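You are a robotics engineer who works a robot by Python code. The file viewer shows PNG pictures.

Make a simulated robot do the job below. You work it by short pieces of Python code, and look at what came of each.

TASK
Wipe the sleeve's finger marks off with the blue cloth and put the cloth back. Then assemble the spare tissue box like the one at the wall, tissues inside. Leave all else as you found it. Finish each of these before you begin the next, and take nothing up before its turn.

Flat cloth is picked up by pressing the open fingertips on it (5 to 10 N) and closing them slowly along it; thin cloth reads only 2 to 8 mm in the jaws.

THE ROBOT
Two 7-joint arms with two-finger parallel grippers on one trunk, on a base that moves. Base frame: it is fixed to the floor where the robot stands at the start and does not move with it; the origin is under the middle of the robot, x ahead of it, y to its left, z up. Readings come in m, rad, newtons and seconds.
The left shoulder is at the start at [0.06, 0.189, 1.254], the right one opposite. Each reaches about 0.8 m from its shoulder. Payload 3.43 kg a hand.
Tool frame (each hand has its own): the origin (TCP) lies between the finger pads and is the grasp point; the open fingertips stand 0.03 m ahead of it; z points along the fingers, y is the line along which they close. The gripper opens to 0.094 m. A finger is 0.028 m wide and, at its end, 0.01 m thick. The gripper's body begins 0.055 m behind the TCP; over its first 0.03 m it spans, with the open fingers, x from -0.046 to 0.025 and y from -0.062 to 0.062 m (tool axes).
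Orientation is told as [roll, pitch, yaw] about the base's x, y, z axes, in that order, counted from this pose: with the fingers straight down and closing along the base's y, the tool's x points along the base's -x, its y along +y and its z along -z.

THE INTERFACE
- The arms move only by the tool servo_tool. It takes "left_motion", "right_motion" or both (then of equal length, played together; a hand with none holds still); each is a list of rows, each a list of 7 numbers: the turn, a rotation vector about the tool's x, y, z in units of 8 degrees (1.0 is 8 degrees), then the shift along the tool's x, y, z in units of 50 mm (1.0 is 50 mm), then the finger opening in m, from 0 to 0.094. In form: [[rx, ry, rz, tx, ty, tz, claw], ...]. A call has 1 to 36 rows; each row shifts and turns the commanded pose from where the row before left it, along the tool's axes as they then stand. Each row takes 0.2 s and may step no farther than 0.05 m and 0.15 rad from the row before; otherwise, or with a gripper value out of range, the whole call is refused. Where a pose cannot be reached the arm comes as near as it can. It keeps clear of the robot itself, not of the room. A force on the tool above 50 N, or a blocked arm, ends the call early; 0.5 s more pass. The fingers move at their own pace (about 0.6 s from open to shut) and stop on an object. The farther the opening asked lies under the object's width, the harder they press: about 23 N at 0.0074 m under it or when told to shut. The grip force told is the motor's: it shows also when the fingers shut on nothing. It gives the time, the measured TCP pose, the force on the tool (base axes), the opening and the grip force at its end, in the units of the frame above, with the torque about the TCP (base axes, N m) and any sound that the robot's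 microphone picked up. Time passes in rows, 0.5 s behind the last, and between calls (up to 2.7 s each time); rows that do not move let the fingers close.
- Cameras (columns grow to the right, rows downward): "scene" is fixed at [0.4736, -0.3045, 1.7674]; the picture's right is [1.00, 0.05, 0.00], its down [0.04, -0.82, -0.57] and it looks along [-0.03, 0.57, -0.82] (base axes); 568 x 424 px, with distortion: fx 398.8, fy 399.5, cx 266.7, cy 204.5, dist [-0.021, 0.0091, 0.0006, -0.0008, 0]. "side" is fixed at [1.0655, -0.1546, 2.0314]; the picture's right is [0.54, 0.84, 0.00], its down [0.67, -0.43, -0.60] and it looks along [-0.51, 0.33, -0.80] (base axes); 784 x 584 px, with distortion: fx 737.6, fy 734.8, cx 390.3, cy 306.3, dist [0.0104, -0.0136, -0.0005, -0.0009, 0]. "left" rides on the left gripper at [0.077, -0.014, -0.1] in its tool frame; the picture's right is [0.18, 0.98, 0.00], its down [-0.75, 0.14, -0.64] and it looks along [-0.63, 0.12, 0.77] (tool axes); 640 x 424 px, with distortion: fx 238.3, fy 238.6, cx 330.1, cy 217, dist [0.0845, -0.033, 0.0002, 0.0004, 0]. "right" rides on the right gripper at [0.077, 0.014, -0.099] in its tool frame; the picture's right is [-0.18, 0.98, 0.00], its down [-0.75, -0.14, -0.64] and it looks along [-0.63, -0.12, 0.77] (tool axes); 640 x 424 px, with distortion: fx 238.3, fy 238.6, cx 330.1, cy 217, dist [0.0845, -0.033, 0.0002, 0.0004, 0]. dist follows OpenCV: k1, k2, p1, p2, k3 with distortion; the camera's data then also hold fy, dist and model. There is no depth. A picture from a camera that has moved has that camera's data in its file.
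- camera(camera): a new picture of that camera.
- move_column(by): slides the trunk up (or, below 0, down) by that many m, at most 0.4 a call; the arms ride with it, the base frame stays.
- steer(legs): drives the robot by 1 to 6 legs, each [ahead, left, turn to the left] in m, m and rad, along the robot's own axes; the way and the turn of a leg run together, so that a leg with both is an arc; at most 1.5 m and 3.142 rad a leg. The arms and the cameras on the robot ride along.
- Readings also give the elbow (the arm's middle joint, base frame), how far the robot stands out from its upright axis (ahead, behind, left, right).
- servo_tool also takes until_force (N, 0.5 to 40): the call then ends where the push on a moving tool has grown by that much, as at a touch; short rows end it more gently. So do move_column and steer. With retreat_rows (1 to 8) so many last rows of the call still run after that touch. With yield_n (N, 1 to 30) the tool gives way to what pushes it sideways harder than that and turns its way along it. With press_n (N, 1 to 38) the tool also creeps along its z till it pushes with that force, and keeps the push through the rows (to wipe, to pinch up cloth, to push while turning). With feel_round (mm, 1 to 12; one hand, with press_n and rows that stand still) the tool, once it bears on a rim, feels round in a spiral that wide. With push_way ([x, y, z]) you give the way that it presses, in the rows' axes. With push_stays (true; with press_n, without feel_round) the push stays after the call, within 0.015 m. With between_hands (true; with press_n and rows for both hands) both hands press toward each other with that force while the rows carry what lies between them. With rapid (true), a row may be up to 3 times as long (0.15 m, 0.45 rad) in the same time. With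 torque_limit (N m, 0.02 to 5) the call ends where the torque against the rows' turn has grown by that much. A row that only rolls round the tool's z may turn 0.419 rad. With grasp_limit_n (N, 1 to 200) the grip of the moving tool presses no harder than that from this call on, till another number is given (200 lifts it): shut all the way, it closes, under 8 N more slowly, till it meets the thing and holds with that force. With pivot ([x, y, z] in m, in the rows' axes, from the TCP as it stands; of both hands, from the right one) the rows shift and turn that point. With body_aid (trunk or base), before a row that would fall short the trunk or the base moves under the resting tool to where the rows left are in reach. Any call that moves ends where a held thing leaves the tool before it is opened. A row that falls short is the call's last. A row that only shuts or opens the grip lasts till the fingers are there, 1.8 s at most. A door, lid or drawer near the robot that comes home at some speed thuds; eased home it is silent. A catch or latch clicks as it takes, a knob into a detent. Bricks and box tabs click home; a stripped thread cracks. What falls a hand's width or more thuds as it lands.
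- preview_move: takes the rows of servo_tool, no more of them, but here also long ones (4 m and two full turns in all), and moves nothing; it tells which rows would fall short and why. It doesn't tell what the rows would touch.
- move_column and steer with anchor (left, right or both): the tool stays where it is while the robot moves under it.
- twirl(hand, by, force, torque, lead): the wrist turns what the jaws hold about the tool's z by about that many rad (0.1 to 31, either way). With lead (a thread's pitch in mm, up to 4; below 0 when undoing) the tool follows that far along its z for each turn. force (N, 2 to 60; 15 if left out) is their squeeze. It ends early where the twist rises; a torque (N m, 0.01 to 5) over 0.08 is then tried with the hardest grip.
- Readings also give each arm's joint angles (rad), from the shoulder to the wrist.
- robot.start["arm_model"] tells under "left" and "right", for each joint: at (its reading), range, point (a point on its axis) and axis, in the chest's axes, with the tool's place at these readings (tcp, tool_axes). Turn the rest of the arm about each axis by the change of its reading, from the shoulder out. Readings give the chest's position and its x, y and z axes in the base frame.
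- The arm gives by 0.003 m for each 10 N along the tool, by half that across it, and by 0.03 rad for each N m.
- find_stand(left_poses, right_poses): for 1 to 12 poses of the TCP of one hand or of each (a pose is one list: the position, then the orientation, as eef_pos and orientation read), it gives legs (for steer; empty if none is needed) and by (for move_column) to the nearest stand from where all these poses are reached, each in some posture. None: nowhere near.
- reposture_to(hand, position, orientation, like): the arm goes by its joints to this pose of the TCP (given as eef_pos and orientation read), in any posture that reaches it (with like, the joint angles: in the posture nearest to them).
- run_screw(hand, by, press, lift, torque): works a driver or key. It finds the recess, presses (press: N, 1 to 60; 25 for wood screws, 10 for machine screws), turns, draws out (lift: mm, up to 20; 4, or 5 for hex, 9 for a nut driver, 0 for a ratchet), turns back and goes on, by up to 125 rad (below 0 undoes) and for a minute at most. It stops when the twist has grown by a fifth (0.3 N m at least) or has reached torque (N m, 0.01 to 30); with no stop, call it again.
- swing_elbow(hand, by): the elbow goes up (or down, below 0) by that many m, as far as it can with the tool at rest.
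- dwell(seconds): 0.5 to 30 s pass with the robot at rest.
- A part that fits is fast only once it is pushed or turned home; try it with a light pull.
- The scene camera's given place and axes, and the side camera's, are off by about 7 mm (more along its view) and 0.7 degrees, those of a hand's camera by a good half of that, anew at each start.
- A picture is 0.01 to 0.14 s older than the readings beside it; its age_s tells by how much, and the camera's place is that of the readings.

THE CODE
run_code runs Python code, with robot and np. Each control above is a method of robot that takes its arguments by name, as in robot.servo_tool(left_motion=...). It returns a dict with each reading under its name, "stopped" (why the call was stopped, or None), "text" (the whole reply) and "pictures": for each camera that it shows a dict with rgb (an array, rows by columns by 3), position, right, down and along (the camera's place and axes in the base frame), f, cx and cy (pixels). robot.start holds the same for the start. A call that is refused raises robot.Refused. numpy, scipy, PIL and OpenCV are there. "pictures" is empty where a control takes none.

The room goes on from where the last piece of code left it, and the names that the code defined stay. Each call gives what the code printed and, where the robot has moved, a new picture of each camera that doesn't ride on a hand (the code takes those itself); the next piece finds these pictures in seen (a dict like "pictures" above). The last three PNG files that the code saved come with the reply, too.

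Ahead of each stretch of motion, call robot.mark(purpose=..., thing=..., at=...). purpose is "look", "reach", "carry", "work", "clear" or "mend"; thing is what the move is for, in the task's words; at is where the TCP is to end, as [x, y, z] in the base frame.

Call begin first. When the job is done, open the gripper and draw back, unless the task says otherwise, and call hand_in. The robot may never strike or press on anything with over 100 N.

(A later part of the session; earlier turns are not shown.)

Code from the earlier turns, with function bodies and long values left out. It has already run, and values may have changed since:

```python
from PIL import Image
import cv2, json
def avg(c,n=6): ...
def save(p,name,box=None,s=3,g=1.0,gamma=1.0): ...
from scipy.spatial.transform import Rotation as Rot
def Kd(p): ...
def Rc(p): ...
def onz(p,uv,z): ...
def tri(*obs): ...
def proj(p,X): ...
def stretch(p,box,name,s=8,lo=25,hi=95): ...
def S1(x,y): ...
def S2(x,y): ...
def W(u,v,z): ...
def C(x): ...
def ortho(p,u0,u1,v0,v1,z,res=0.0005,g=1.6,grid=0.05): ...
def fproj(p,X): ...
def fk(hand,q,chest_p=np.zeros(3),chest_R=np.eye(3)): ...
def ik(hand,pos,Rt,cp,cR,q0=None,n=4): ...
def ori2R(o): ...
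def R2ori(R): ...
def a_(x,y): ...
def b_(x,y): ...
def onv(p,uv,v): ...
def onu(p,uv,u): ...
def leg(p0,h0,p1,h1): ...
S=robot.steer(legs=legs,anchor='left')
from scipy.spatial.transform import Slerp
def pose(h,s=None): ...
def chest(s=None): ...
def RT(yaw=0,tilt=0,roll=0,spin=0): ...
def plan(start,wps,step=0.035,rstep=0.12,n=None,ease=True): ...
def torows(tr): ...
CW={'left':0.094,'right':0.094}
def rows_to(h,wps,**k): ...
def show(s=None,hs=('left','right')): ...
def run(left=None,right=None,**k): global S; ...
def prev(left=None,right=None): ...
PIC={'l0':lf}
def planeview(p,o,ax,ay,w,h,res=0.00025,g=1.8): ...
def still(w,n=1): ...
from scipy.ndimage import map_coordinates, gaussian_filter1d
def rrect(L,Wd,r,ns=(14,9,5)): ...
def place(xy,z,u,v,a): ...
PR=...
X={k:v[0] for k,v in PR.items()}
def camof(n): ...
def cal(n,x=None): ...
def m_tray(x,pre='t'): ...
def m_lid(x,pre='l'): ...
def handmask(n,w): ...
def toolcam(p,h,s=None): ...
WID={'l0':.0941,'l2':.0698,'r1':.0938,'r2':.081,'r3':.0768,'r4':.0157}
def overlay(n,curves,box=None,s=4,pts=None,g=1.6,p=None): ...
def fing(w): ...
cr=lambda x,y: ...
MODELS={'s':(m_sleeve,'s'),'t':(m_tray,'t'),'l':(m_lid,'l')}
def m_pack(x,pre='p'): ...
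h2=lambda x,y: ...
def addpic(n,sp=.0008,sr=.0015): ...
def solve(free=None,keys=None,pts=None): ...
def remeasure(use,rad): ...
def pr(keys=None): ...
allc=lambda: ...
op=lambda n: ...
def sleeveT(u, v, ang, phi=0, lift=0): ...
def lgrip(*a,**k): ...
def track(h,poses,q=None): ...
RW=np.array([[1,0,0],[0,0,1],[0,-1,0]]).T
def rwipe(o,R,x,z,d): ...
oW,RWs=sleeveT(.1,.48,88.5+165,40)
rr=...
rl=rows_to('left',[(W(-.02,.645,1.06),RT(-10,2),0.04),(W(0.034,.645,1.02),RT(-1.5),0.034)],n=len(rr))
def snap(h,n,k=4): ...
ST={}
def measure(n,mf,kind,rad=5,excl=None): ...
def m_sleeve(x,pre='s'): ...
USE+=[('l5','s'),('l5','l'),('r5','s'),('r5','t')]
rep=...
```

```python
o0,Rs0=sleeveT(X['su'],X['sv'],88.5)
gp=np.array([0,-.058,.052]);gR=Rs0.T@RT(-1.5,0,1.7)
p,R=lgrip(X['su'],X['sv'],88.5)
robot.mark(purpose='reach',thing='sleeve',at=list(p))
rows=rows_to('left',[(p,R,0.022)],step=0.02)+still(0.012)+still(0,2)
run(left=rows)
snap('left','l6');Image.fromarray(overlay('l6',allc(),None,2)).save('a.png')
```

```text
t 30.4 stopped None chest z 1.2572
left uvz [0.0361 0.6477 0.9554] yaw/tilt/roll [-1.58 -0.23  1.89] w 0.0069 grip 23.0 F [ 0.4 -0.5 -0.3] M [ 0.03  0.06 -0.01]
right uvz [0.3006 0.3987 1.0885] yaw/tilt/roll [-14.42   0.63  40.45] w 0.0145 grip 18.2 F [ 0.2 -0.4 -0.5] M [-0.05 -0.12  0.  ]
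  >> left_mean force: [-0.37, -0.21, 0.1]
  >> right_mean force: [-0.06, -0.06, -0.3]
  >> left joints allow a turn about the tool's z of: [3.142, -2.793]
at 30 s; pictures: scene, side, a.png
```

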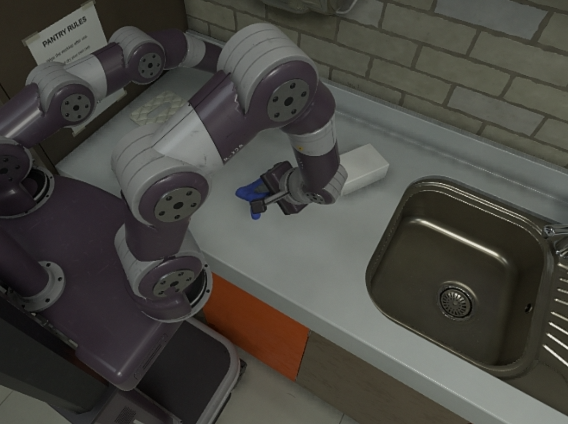

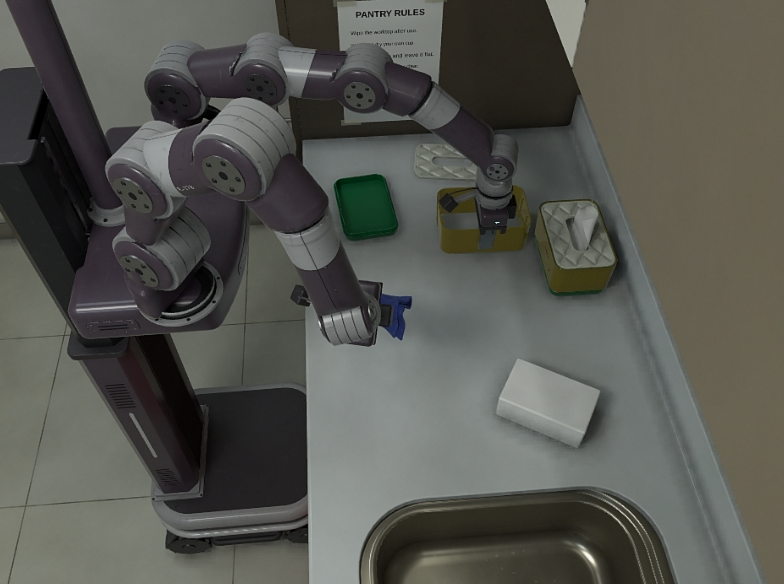

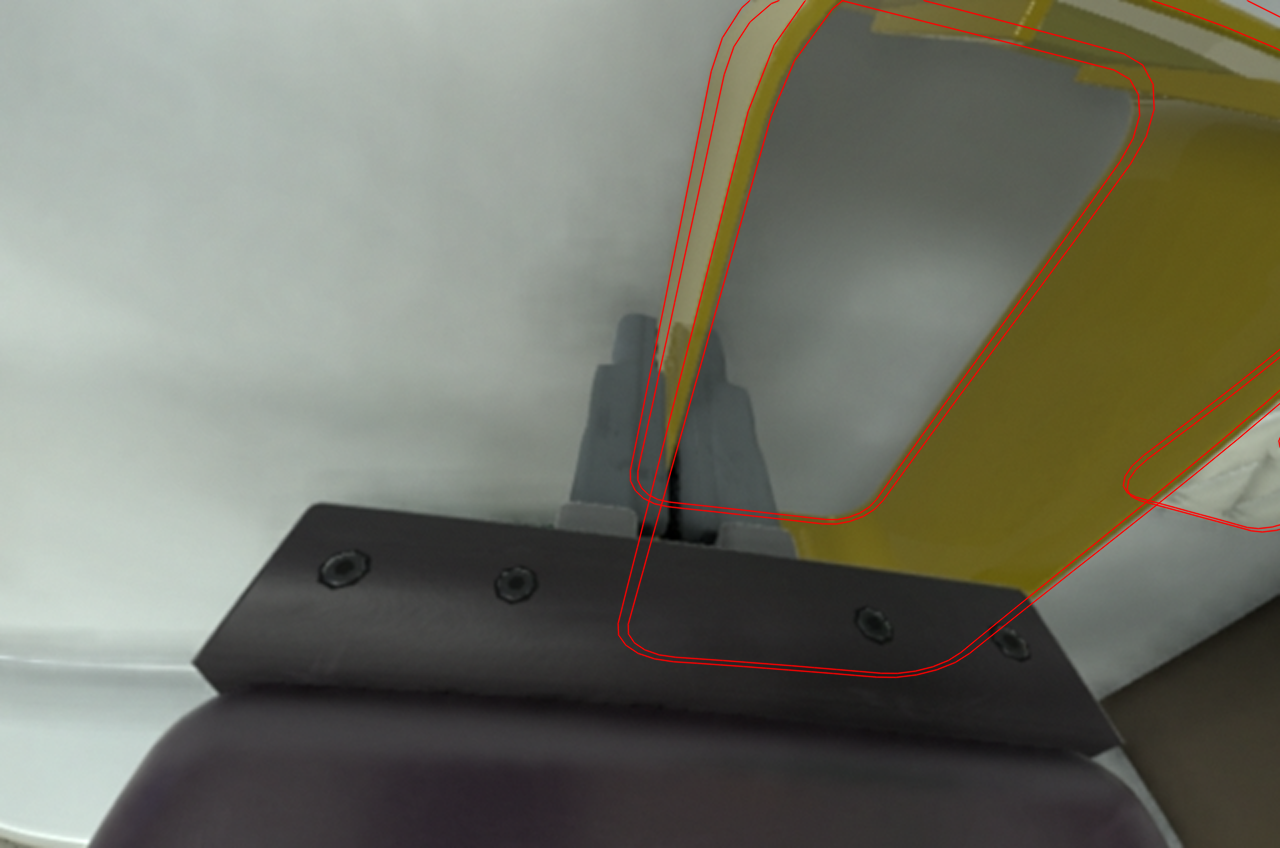

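```python
p,R=pose('left');gp=Rs0.T@(p-o0);gR=Rs0.T@R;gp[1]=-.058;print(gp)
th,phi,c=165,40,(.1,.48)
wl=[(*lgrip(.02,.615,88.5+th*.12,0,.0012),0),(*lgrip(.06,.59,88.5+th*.3,0,.0012),0),(*lgrip(.088,.555,88.5+th*.5,0,.0012),0),(*lgrip(.1,.515,88.5+th*.72,3,.0012),0),(*lgrip(*c,88.5+th*.92,phi/3,.0012),0),(*lgrip(*c,88.5+th*.98,phi*.67,.0012),0),(*lgrip(*c,88.5+th,phi,.0012),0)]
tr=plan((p,R,0),wl,step=0.03,rstep=0.135)
others={'model':place(rrect(.18,.12,.022),0,.073,.813,0),'tray':m_tray(X)[0][0],'lid':m_lid(X)[0][0]}
from scipy.spatial.distance import cdist
ol=np.c_[rrect(.18,.12,.022),np.zeros(66)]
mins={k:min(cdist((pp+(ol-gp)@(RR@gR.T).T)[:,:2],o[:,:2]).min() for pp,RR,_ in tr) for k,o in others.items()}
ob=np.c_[rrect(.1755,.1156,.02),np.zeros(66)]
print(len(tr),mins,np.round([(pp+(ob-gp)@(RR@gR.T).T)[:,2].min()-X['zc'] for pp,RR,_ in tr],4))
rows=torows(tr);prev(left=rows)
if min(mins.values())>0.012 and len(rows)<=36:
    robot.mark(purpose='carry',thing='sleeve',at=list(tr[-1][0]))
    run(left=rows)
    save(snap('right','r7'),'a.png',None,2,1.5);save(snap('left','l7'),'b.png',None,2,1.5);save(snap('side','sd7'),'c.png',(300,140,500,320),6,1.6)
```

```text
[ 0.0012 -0.058   0.054 ]
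32 {'model': np.float64(0.015978064448188133), 'tray': np.float64(0.030347708190177788), 'lid': np.float64(0.09012973650201808)} [0.     0.0001 0.0004 0.0008 0.0011 0.0012 0.0012 0.0012 0.0012 0.0012 0.0012 0.0012 0.0012 0.0012 0.0012 0.001  0.0009 0.0009 0.001  0.0011 0.001  0.0006
 0.0005 0.0005 0.0008 0.0013 0.0012 0.0011 0.0014 0.0013 0.0013 0.0013]
left hand would fall short: row 8, 31 (row 8: joint 6 at its end (1 is at the shoulder); short by 0.006 m and 0.122 rad; another posture of the arm reaches the last pose; with body_aid the robot looks for a place from which the rows are in reach)
t 32.4 stopped None chest z 1.2572
left uvz [0.0893 0.631  0.9543] yaw/tilt/roll [34.74 -0.06  1.89] w 0.0069 grip 23.0 F [-0.1  1.3  0.3] M [-0.    0.04 -0.02]
right uvz [0.3008 0.3985 1.0885] yaw/tilt/roll [-14.42   0.63  40.45] w 0.0145 grip 18.7 F [0.3 0.1 0.4] M [-0.03 -0.14  0.02]
  >> left hand out of reach, approached as far as the arm can: row 8 (row 8: joint 6 at its end (1 is at the shoulder); short by 0.005 m and 0.122 rad)
  >> left joints allow a turn about the tool's z of: [3.84, -1.92]
at 32 s; pictures: scene, side, a.png, b.png, c.png
```

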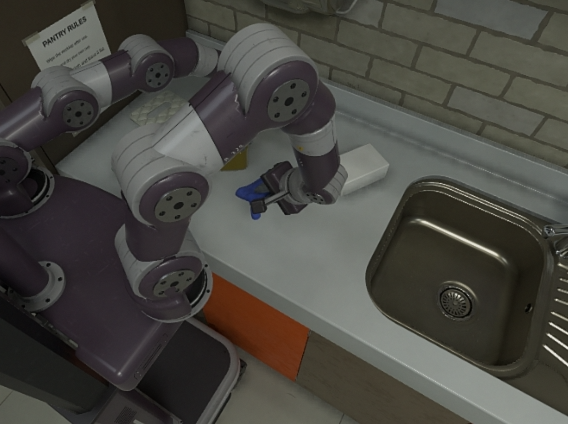

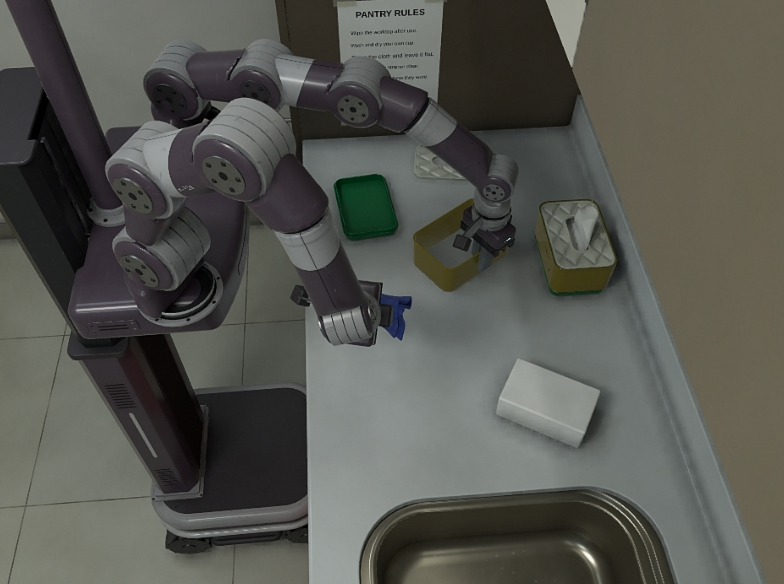

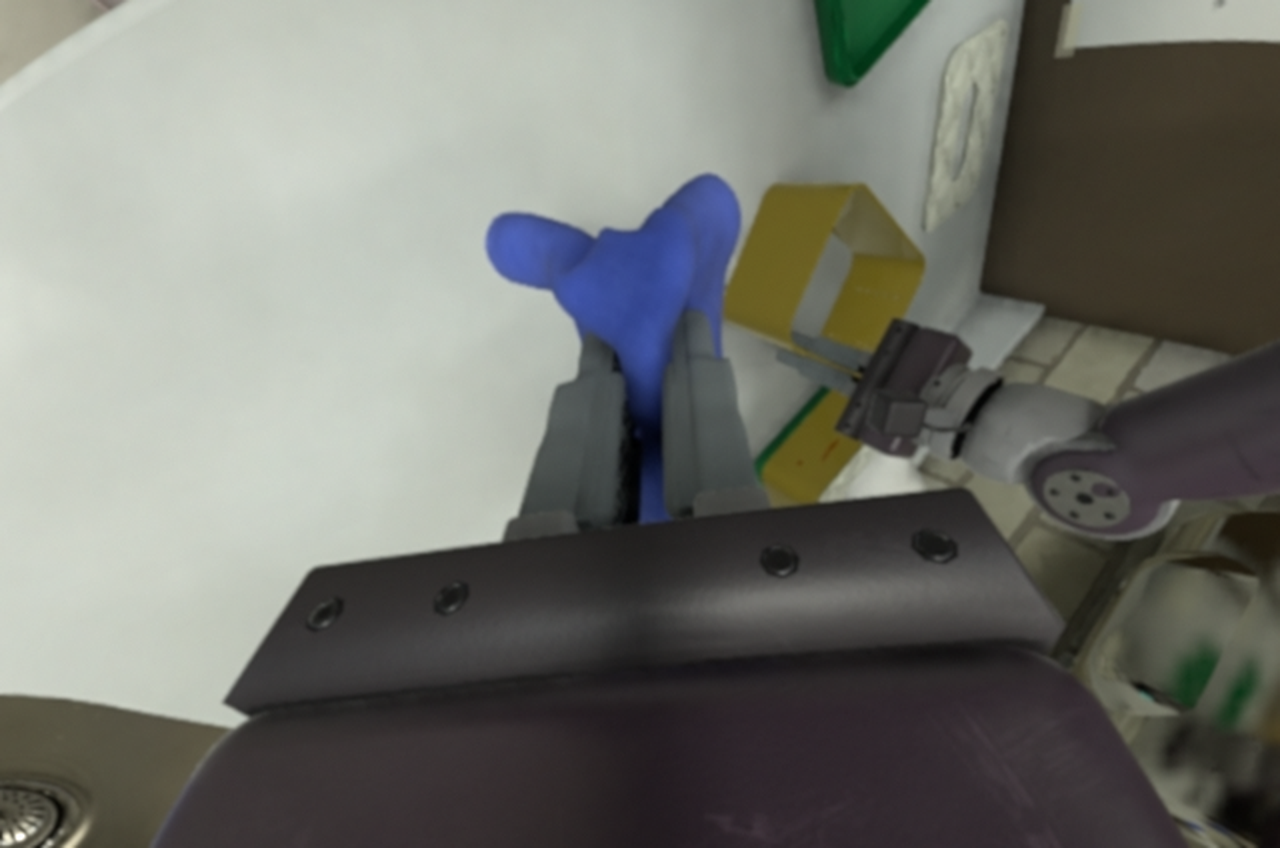

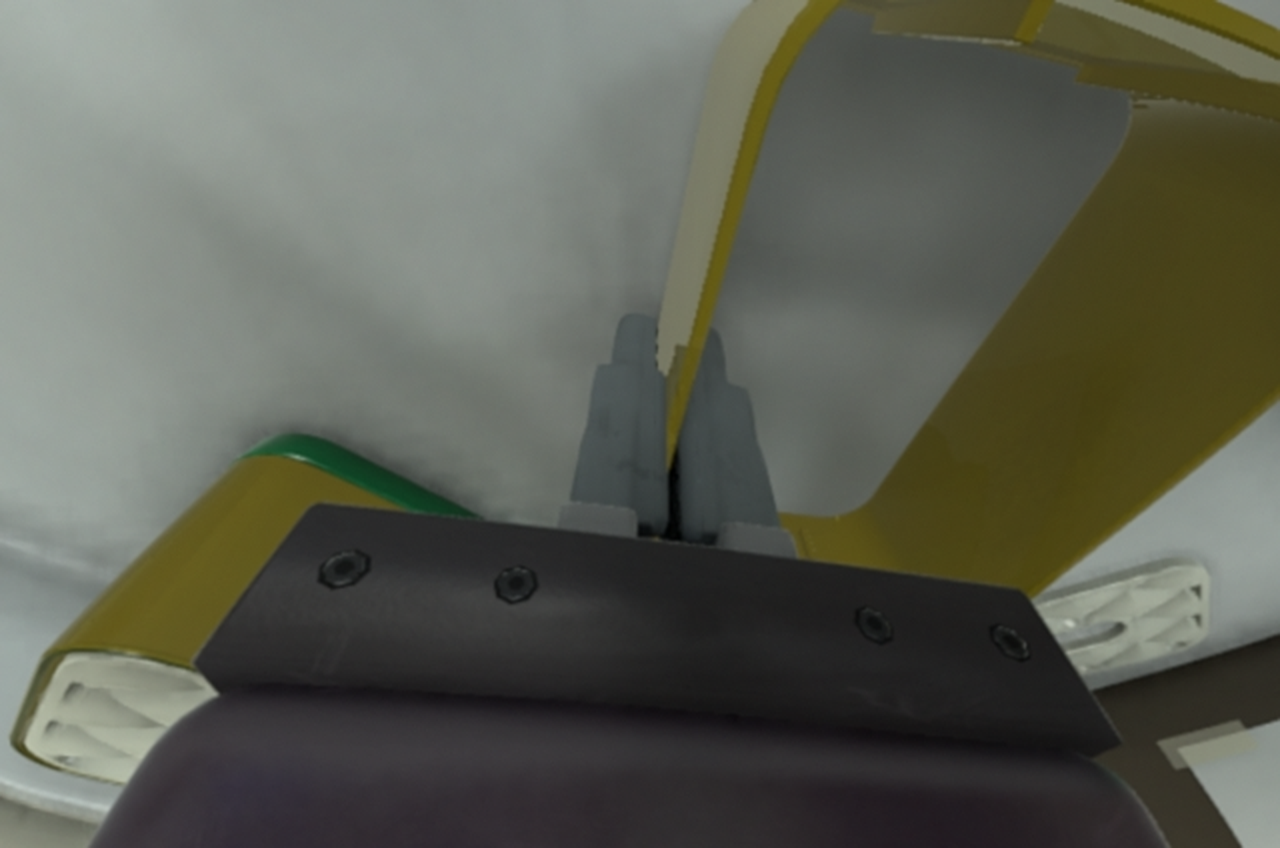

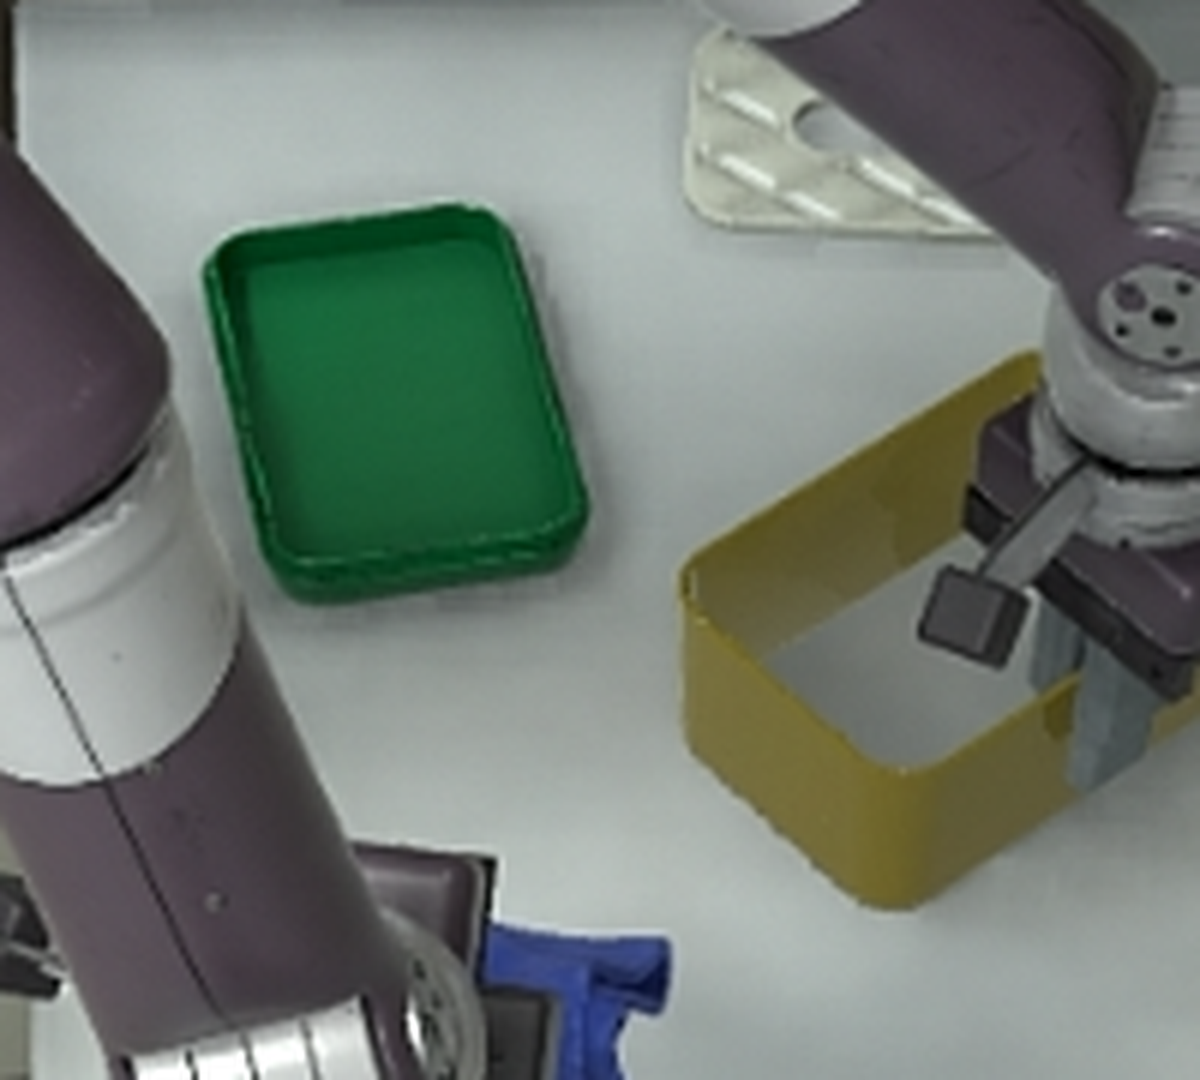

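```python
def ok(left=None,right=None):
    a={}
    if left is not None: a['left_motion']=left
    if right is not None: a['right_motion']=right
    t=robot.preview_move(**a)['text'];print(t);return t.strip().startswith('every row is in reach')
p,R=pose('left')
for th,phi,c in[(166,40,(.105,.465)),(168,40,(.11,.455)),(168,38,(.11,.45))]:
    lf_=.0018
    wl=[(*lgrip(.075,.555,88.5+th*.38,0,lf_),0),(*lgrip(.097,.52,88.5+th*.55,0,lf_),0),(*lgrip(.107,.49,88.5+th*.74,3,lf_),0),(*lgrip(*c,88.5+th*.92,phi/3,lf_),0),(*lgrip(*c,88.5+th*.98,phi*.67,lf_),0),(*lgrip(*c,88.5+th,phi,lf_),0)]
    tr=plan((p,R,0),wl,step=0.03,rstep=0.135)
    mins={k:min(cdist((pp+(ol-gp)@(RR@gR.T).T)[:,:2],o[:,:2]).min() for pp,RR,_ in tr) for k,o in others.items()};print(len(tr),mins)
    rows=torows(tr)
    if min(mins.values())>0.012 and ok(left=rows):
        robot.mark(purpose='carry',thing='sleeve',at=list(tr[-1][0]))
        run(left=rows);print(C(tr[-1][0]),Rot.from_matrix(pose('left')[1].T@tr[-1][1]).magnitude())
        save(snap('right','r8'),'a.png',None,2,1.5);save(snap('left','l8'),'b.png',None,2,1.5);save(snap('side','sd8'),'c.png',(300,140,500,320),6,1.6)
        break
```

```text
27 {'model': np.float64(0.05645778803714158), 'tray': np.float64(0.03394105583315497), 'lid': np.float64(0.12724742656455976)}
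every row is in reach
t 38.4 stopped None chest z 1.2615
left uvz [0.0154 0.4887 0.944 ] yaw/tilt/roll [164.3   -0.34  41.94] w 0.0069 grip 22.6 F [ 0.4 -0.5 -0.8] M [0.03 0.06 0.02]
right uvz [0.3001 0.3987 1.0886] yaw/tilt/roll [-14.42   0.63  40.45] w 0.0145 grip 18.6 F [-1.2 -0.3 -0.5] M [-0.01 -0.11  0.03]
  >> left joints allow a turn about the tool's z of: [5.061, -1.047]
[0.0153 0.4886 0.9446] 0.00543354303530357
at 38 s; pictures: scene, side, a.png, b.png, c.png
```

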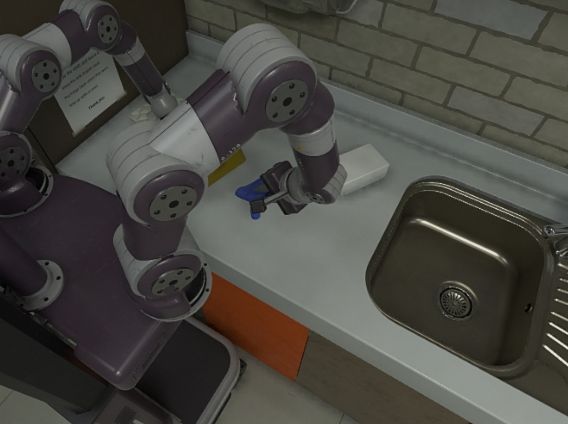

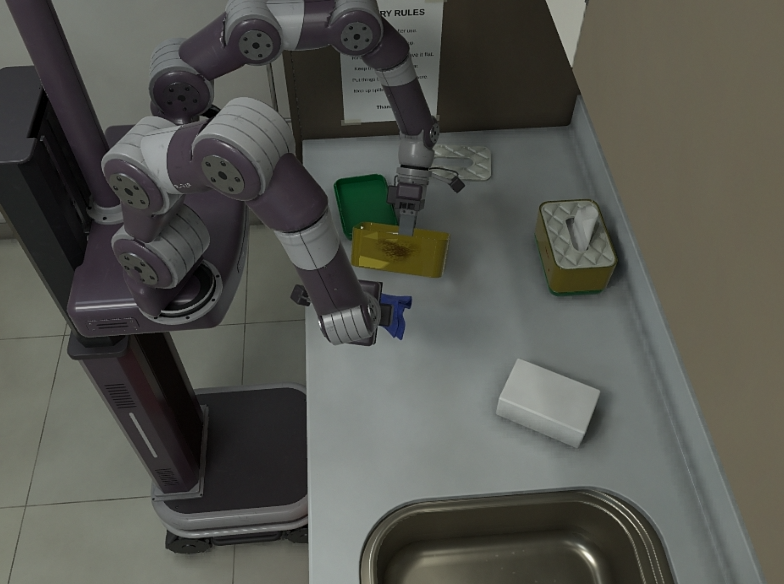

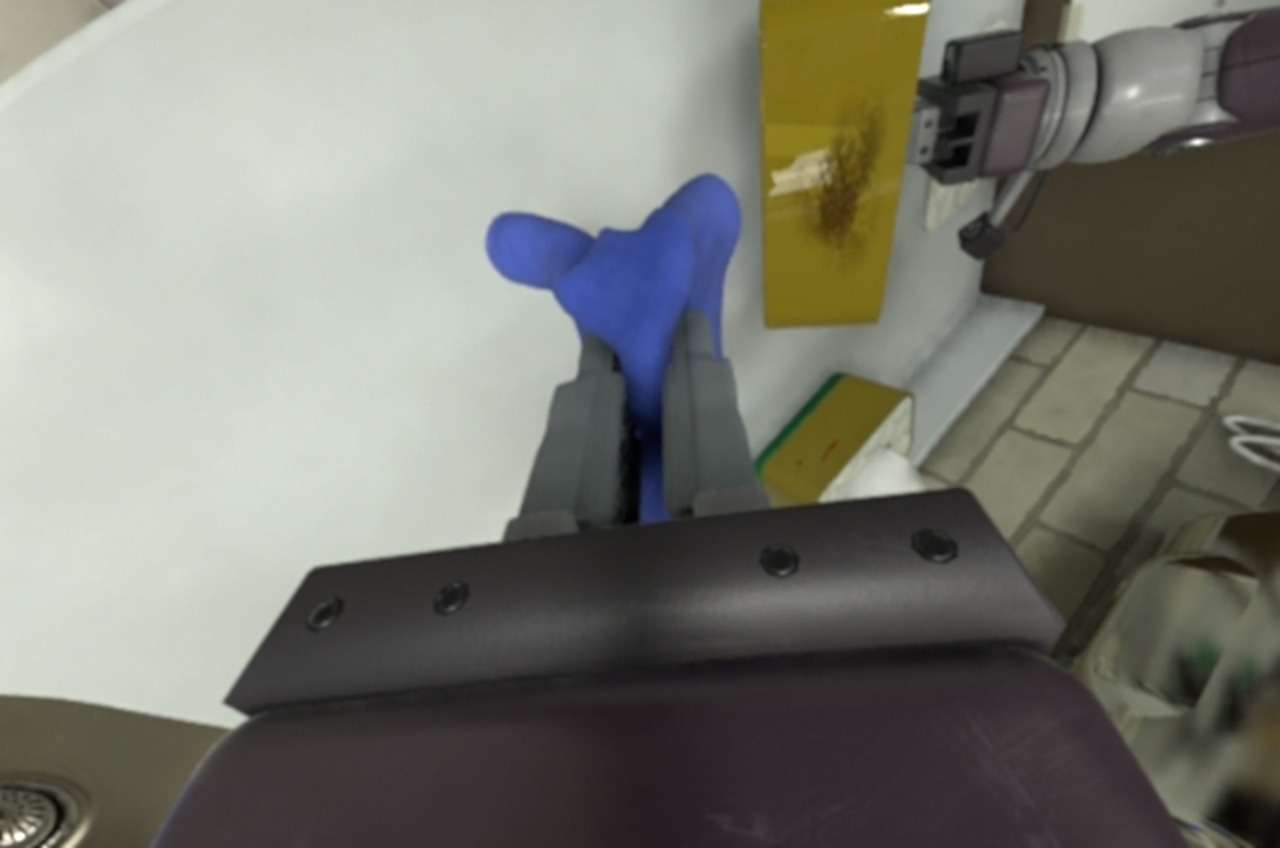

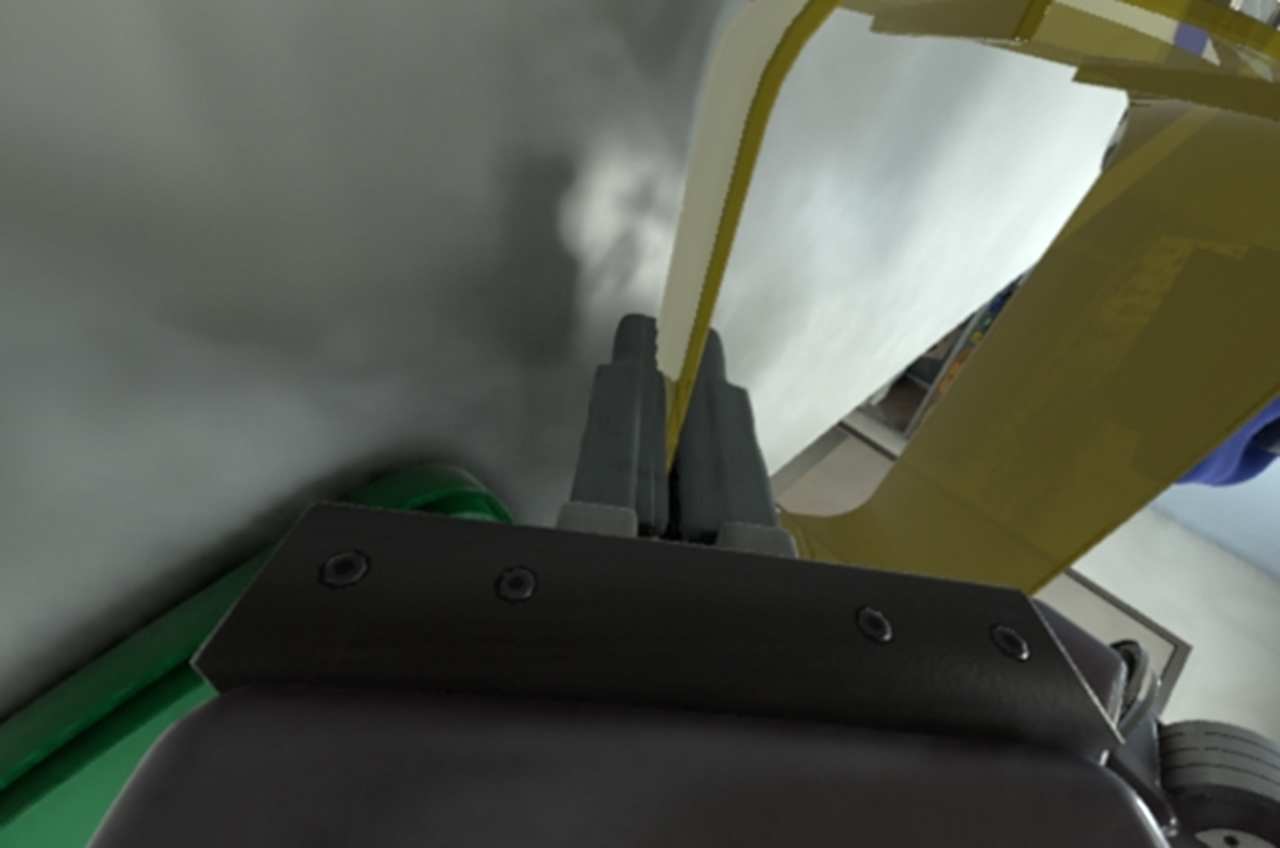

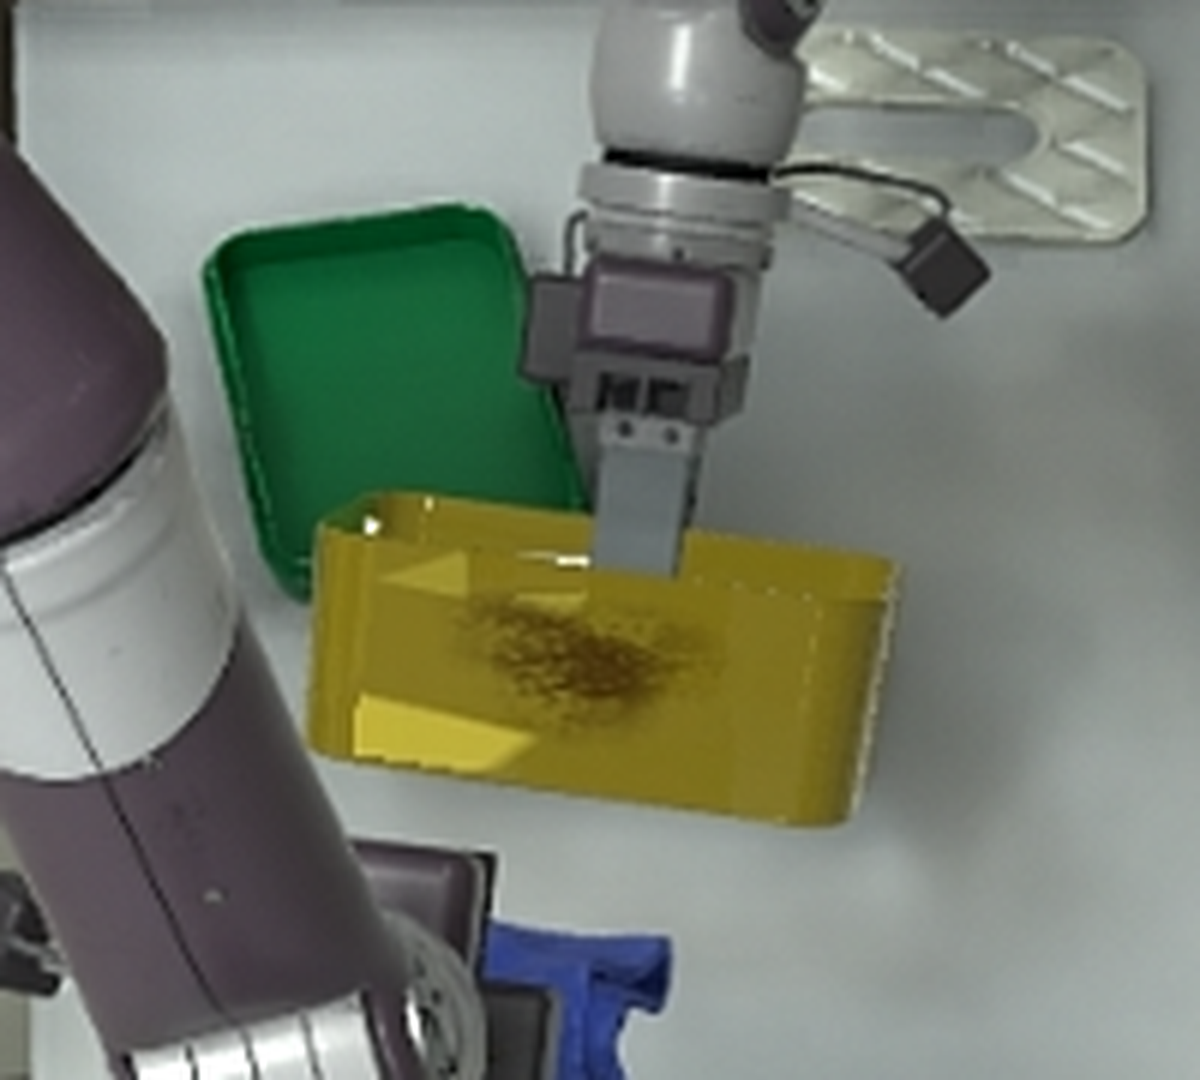

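```python
def sleeve_now(s=None):
    p,R=pose('left',s);Rs=R@gR.T;return p-Rs@gp,Rs
def face(n,s=None,g=1.7):
    o,R=sleeve_now(s);im=planeview(cal(n),o+R@[0,.059,.034],R[:,0]*-1,R@[0,.032,1],.2,.09,res=.0002,g=g)
    im[::50,::8]=(255,0,0);im[::8,::50]=(255,0,0);return im
Image.fromarray(np.vstack([face('r8'),face('sd8')])).save('a.png');S8=S
p,R=pose('left')
robot.mark(purpose='carry',thing='sleeve',at=list(p-[0,0,.002]))
run(left=rows_to('left',[(p-[0,0,.007],R,0)],step=.001,ease=False),until_force=6)
oW,RWs=sleeve_now()
robot.mark(purpose='work',thing='blue cloth',at=list(rwipe(oW,RWs,0.005,.036,.01)[0]))
rows=rows_to('right',[(*rwipe(oW,RWs,0.005,.042,.05),0)],step=.03)
if ok(right=rows):
    run(right=rows)
    save(snap('right','r9'),'b.png',None,2,1.5)
    run(right=rows_to('right',[(*rwipe(oW,RWs,0.005,.036,.025),0),(*rwipe(oW,RWs,0.005,.036,.003),0)],step=.003,ease=False),until_force=3.5)
    print('tip in sleeve frame',RWs.T@(pose('right')[0]-oW)-[0,.089,0])
    save(snap('right','r10'),'c.png',None,2,1.5)
```

```text
t 40.1 stopped stopped in row 6 (left hand): the force on the tool changed by as much as was asked; the commanded pose now lies on the row's line, as far along as the tool got chest z 1.2615
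left uvz [0.0149 0.4899 0.9411] yaw/tilt/roll [164.3   -0.06  42.34] w 0.0069 grip 23.2 F [0.2 1.5 1.3] M [ 0.01  0.04 -0.01]
right uvz [0.3001 0.3987 1.0887] yaw/tilt/roll [-14.42   0.63  40.45] w 0.0145 grip 18.0 F [0.3 0.9 0.3] M [-0.05 -0.14  0.  ]
  >> left joints allow a turn about the tool's z of: [5.061, -1.047]
  >> stopped in row 6 (left hand): the force on the tool changed by as much as was asked; the commanded pose now lies on the row's line, as far along as the tool got
every row is in reach
t 42.7 stopped None chest z 1.2535
left uvz [0.0146 0.4893 0.9414] yaw/tilt/roll [164.47  -0.29  41.94] w 0.0069 grip 23.0 F [-0.1  0.5  0.7] M [-0.05  0.02  0.01]
right uvz [0.1646 0.4436 1.0561] yaw/tilt/roll [-15.62  -0.06  49.45] w 0.0144 grip 18.5 F [-0.7 -0.5  0. ] M [-0.03 -0.15 -0.01]
  >> right joints allow a turn about the tool's z of: [4.363, -2.094]
t 45.5 stopped stopped in row 11 (right hand): the force on the tool changed by as much as was asked; the commanded pose now lies on the row's line, as far along as the tool got chest z 1.2534
left uvz [0.0144 0.4888 0.9422] yaw/tilt/roll [164.3   -0.29  41.94] w 0.0069 grip 22.9 F [-2.6  1.4 -0.8] M [-0.12 -0.01 -0.01]
right uvz [0.149  0.4475 1.0382] yaw/tilt/roll [-16.08  -0.4   49.56] w 0.0143 grip 18.6 F [ 2.2 -0.4 -0.2] M [-0.03 -0.13  0.05]
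  >> right joints allow a turn about the tool's z of: [4.538, -2.094]
  >> stopped in row 11 (right hand): the force on the tool changed by as much as was asked; the commanded pose now lies on the row's line, as far along as the tool got
tip in sleeve frame [0.0057 0.023  0.0367]
at 46 s; pictures: scene, side, a.png, b.png, c.png
```

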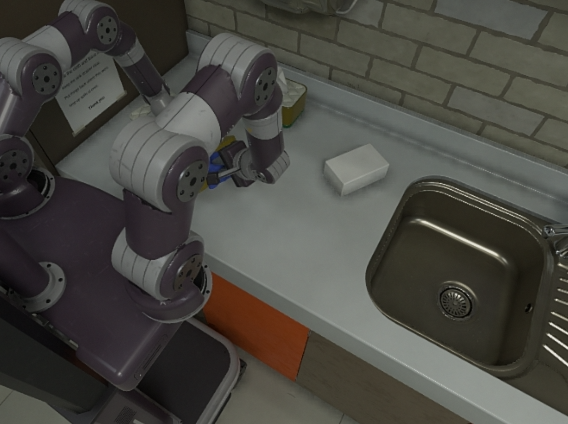

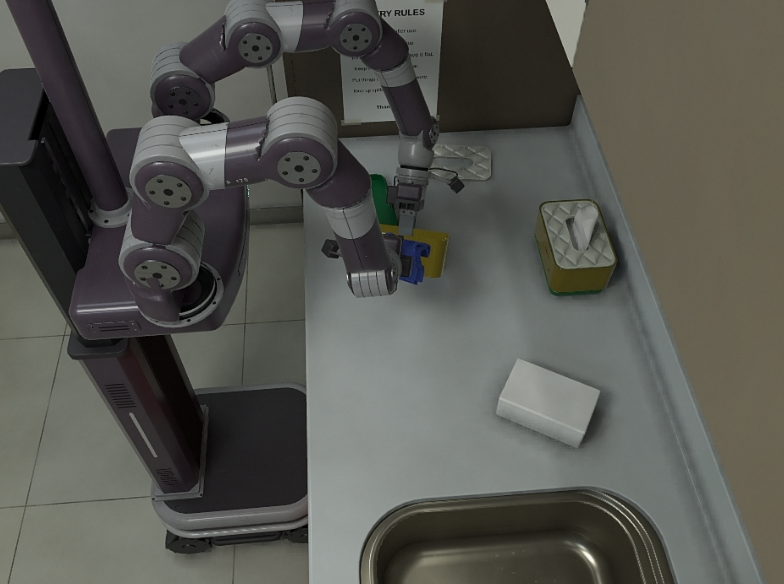

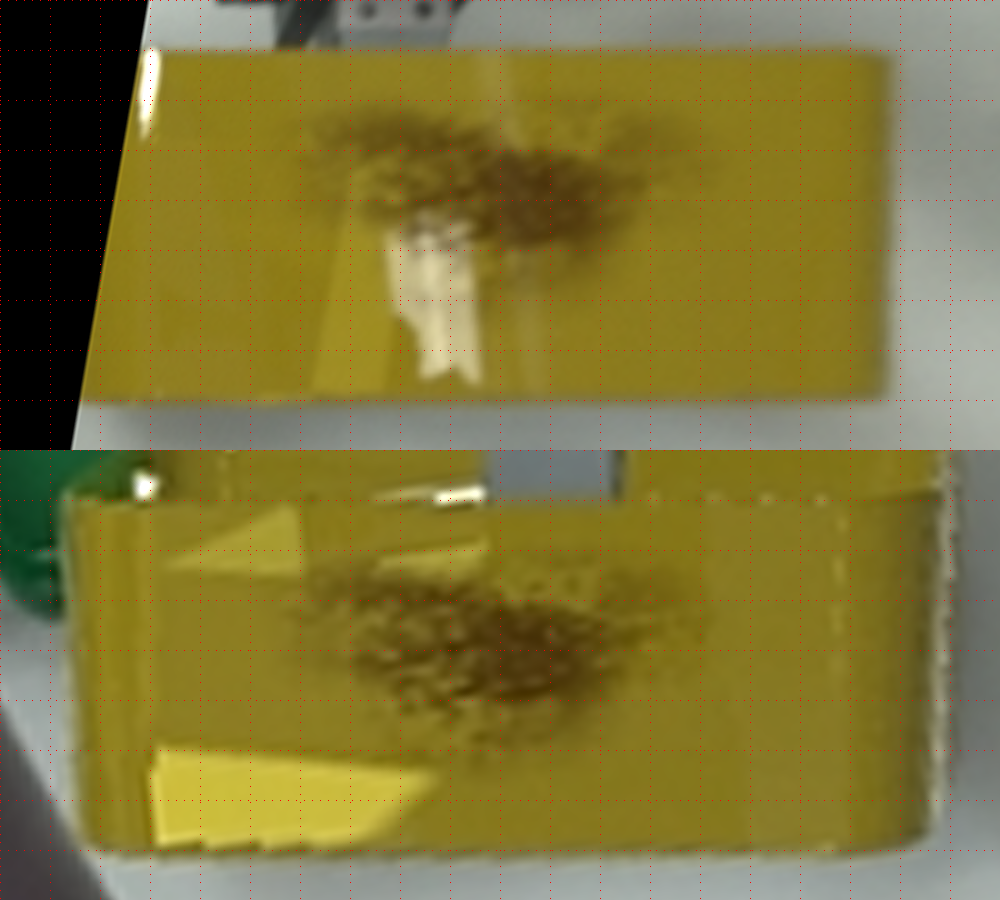

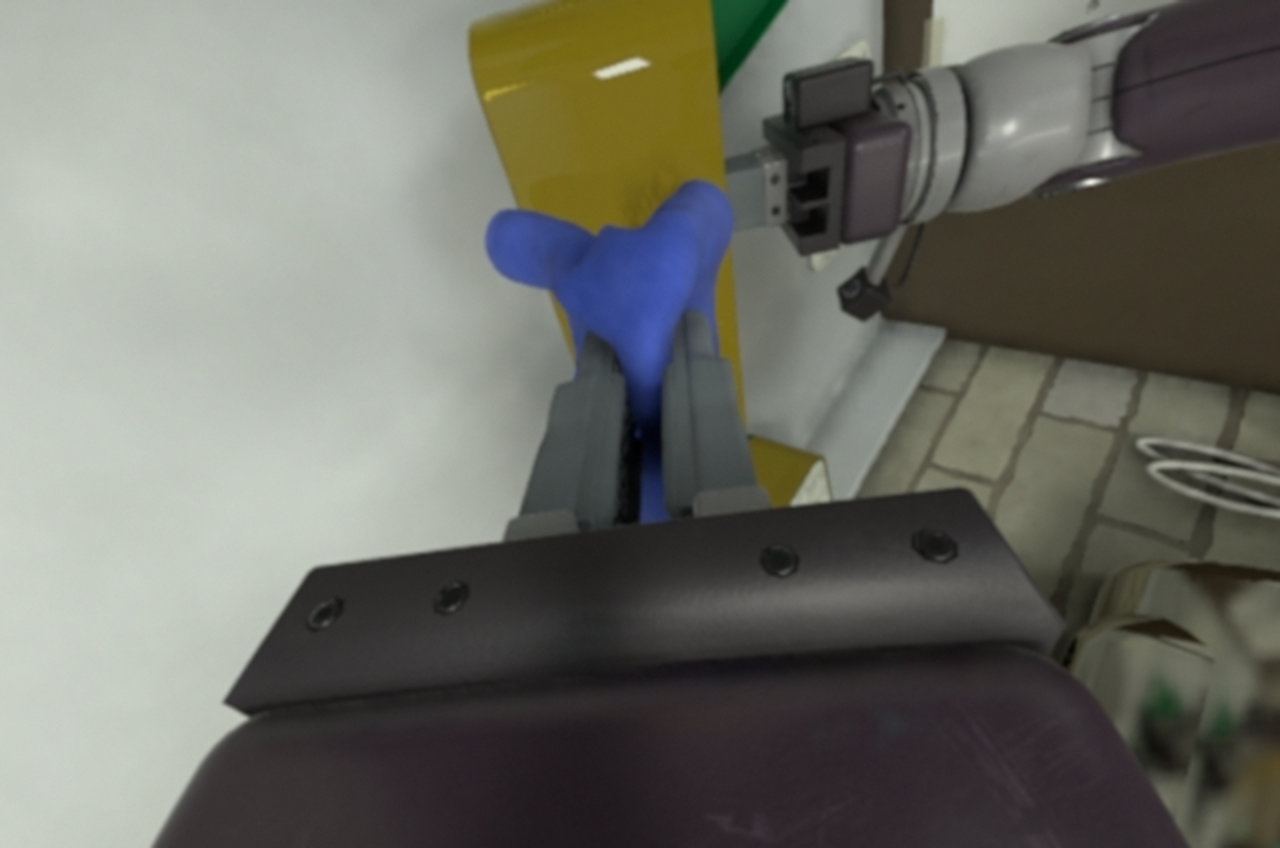

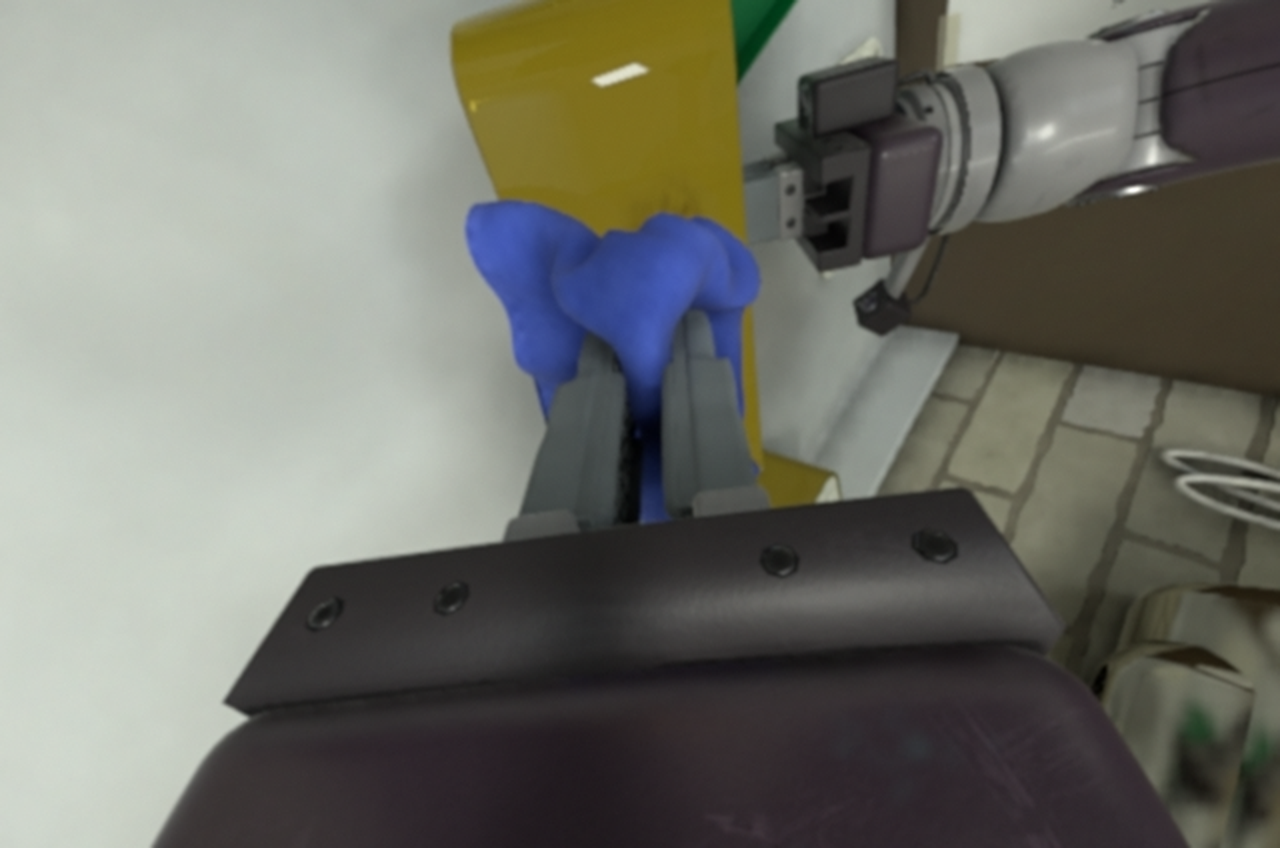

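```python
def wipe_rows(pts,nper=6,lead=3):
    cur=RWs.T@(pose('right')[0]-oW);x,z=cur[0],cur[2];rows=still(0,lead)
    for (x2,z2) in pts:
        n=max(3,int(round(nper*abs(x2-x)/.07)));s=np.linspace(0,1,n+1);s=.6*s+.4*(1-np.cos(np.pi*s))/2
        sz=np.minimum(1,np.linspace(0,1,n+1)*2.5)
        for a,b in zip(np.diff(s),np.diff(sz)): rows.append([0,0,0,float((x2-x)*a/.05),float((z2-z)*b/.05),0,0])
        x,z=x2,z2
    return rows
robot.mark(purpose='work',thing="sleeve's finger marks",at=list(rwipe(oW,RWs,-.04,.03,.015)[0]))
rows=wipe_rows([(-.035,.042),(.035,.047),(-.035,.038),(.035,.028),(-.04,.03)])
print(len(rows))
if ok(right=rows):
    run(right=rows,press_n=5)
    print('tip in sleeve frame',RWs.T@(pose('right')[0]-oW)-[0,.089,0])
    save(snap('right','r11'),'a.png',None,2,1.5);save(snap('left','l11'),'b.png',None,2,1.5)
```

```text
30
every row is in reach
t 52.0 stopped None chest z 1.2535
left uvz [0.0146 0.4896 0.9423] yaw/tilt/roll [164.93  -0.52  41.77] w 0.0069 grip 22.4 F [-2.1  2.7 -1.8] M [0.03 0.12 0.28]
right uvz [0.1618 0.4918 1.0296] yaw/tilt/roll [-15.85  -0.57  49.79] w 0.0143 grip 18.2 F [ 2.7 -2.   2.7] M [-0.04 -0.02  0.09]
  >> right joints allow a turn about the tool's z of: [4.363, -2.269]
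tip in sleeve frame [-0.0404  0.0177  0.0301]
at 52 s; pictures: scene, side, a.png, b.png
```

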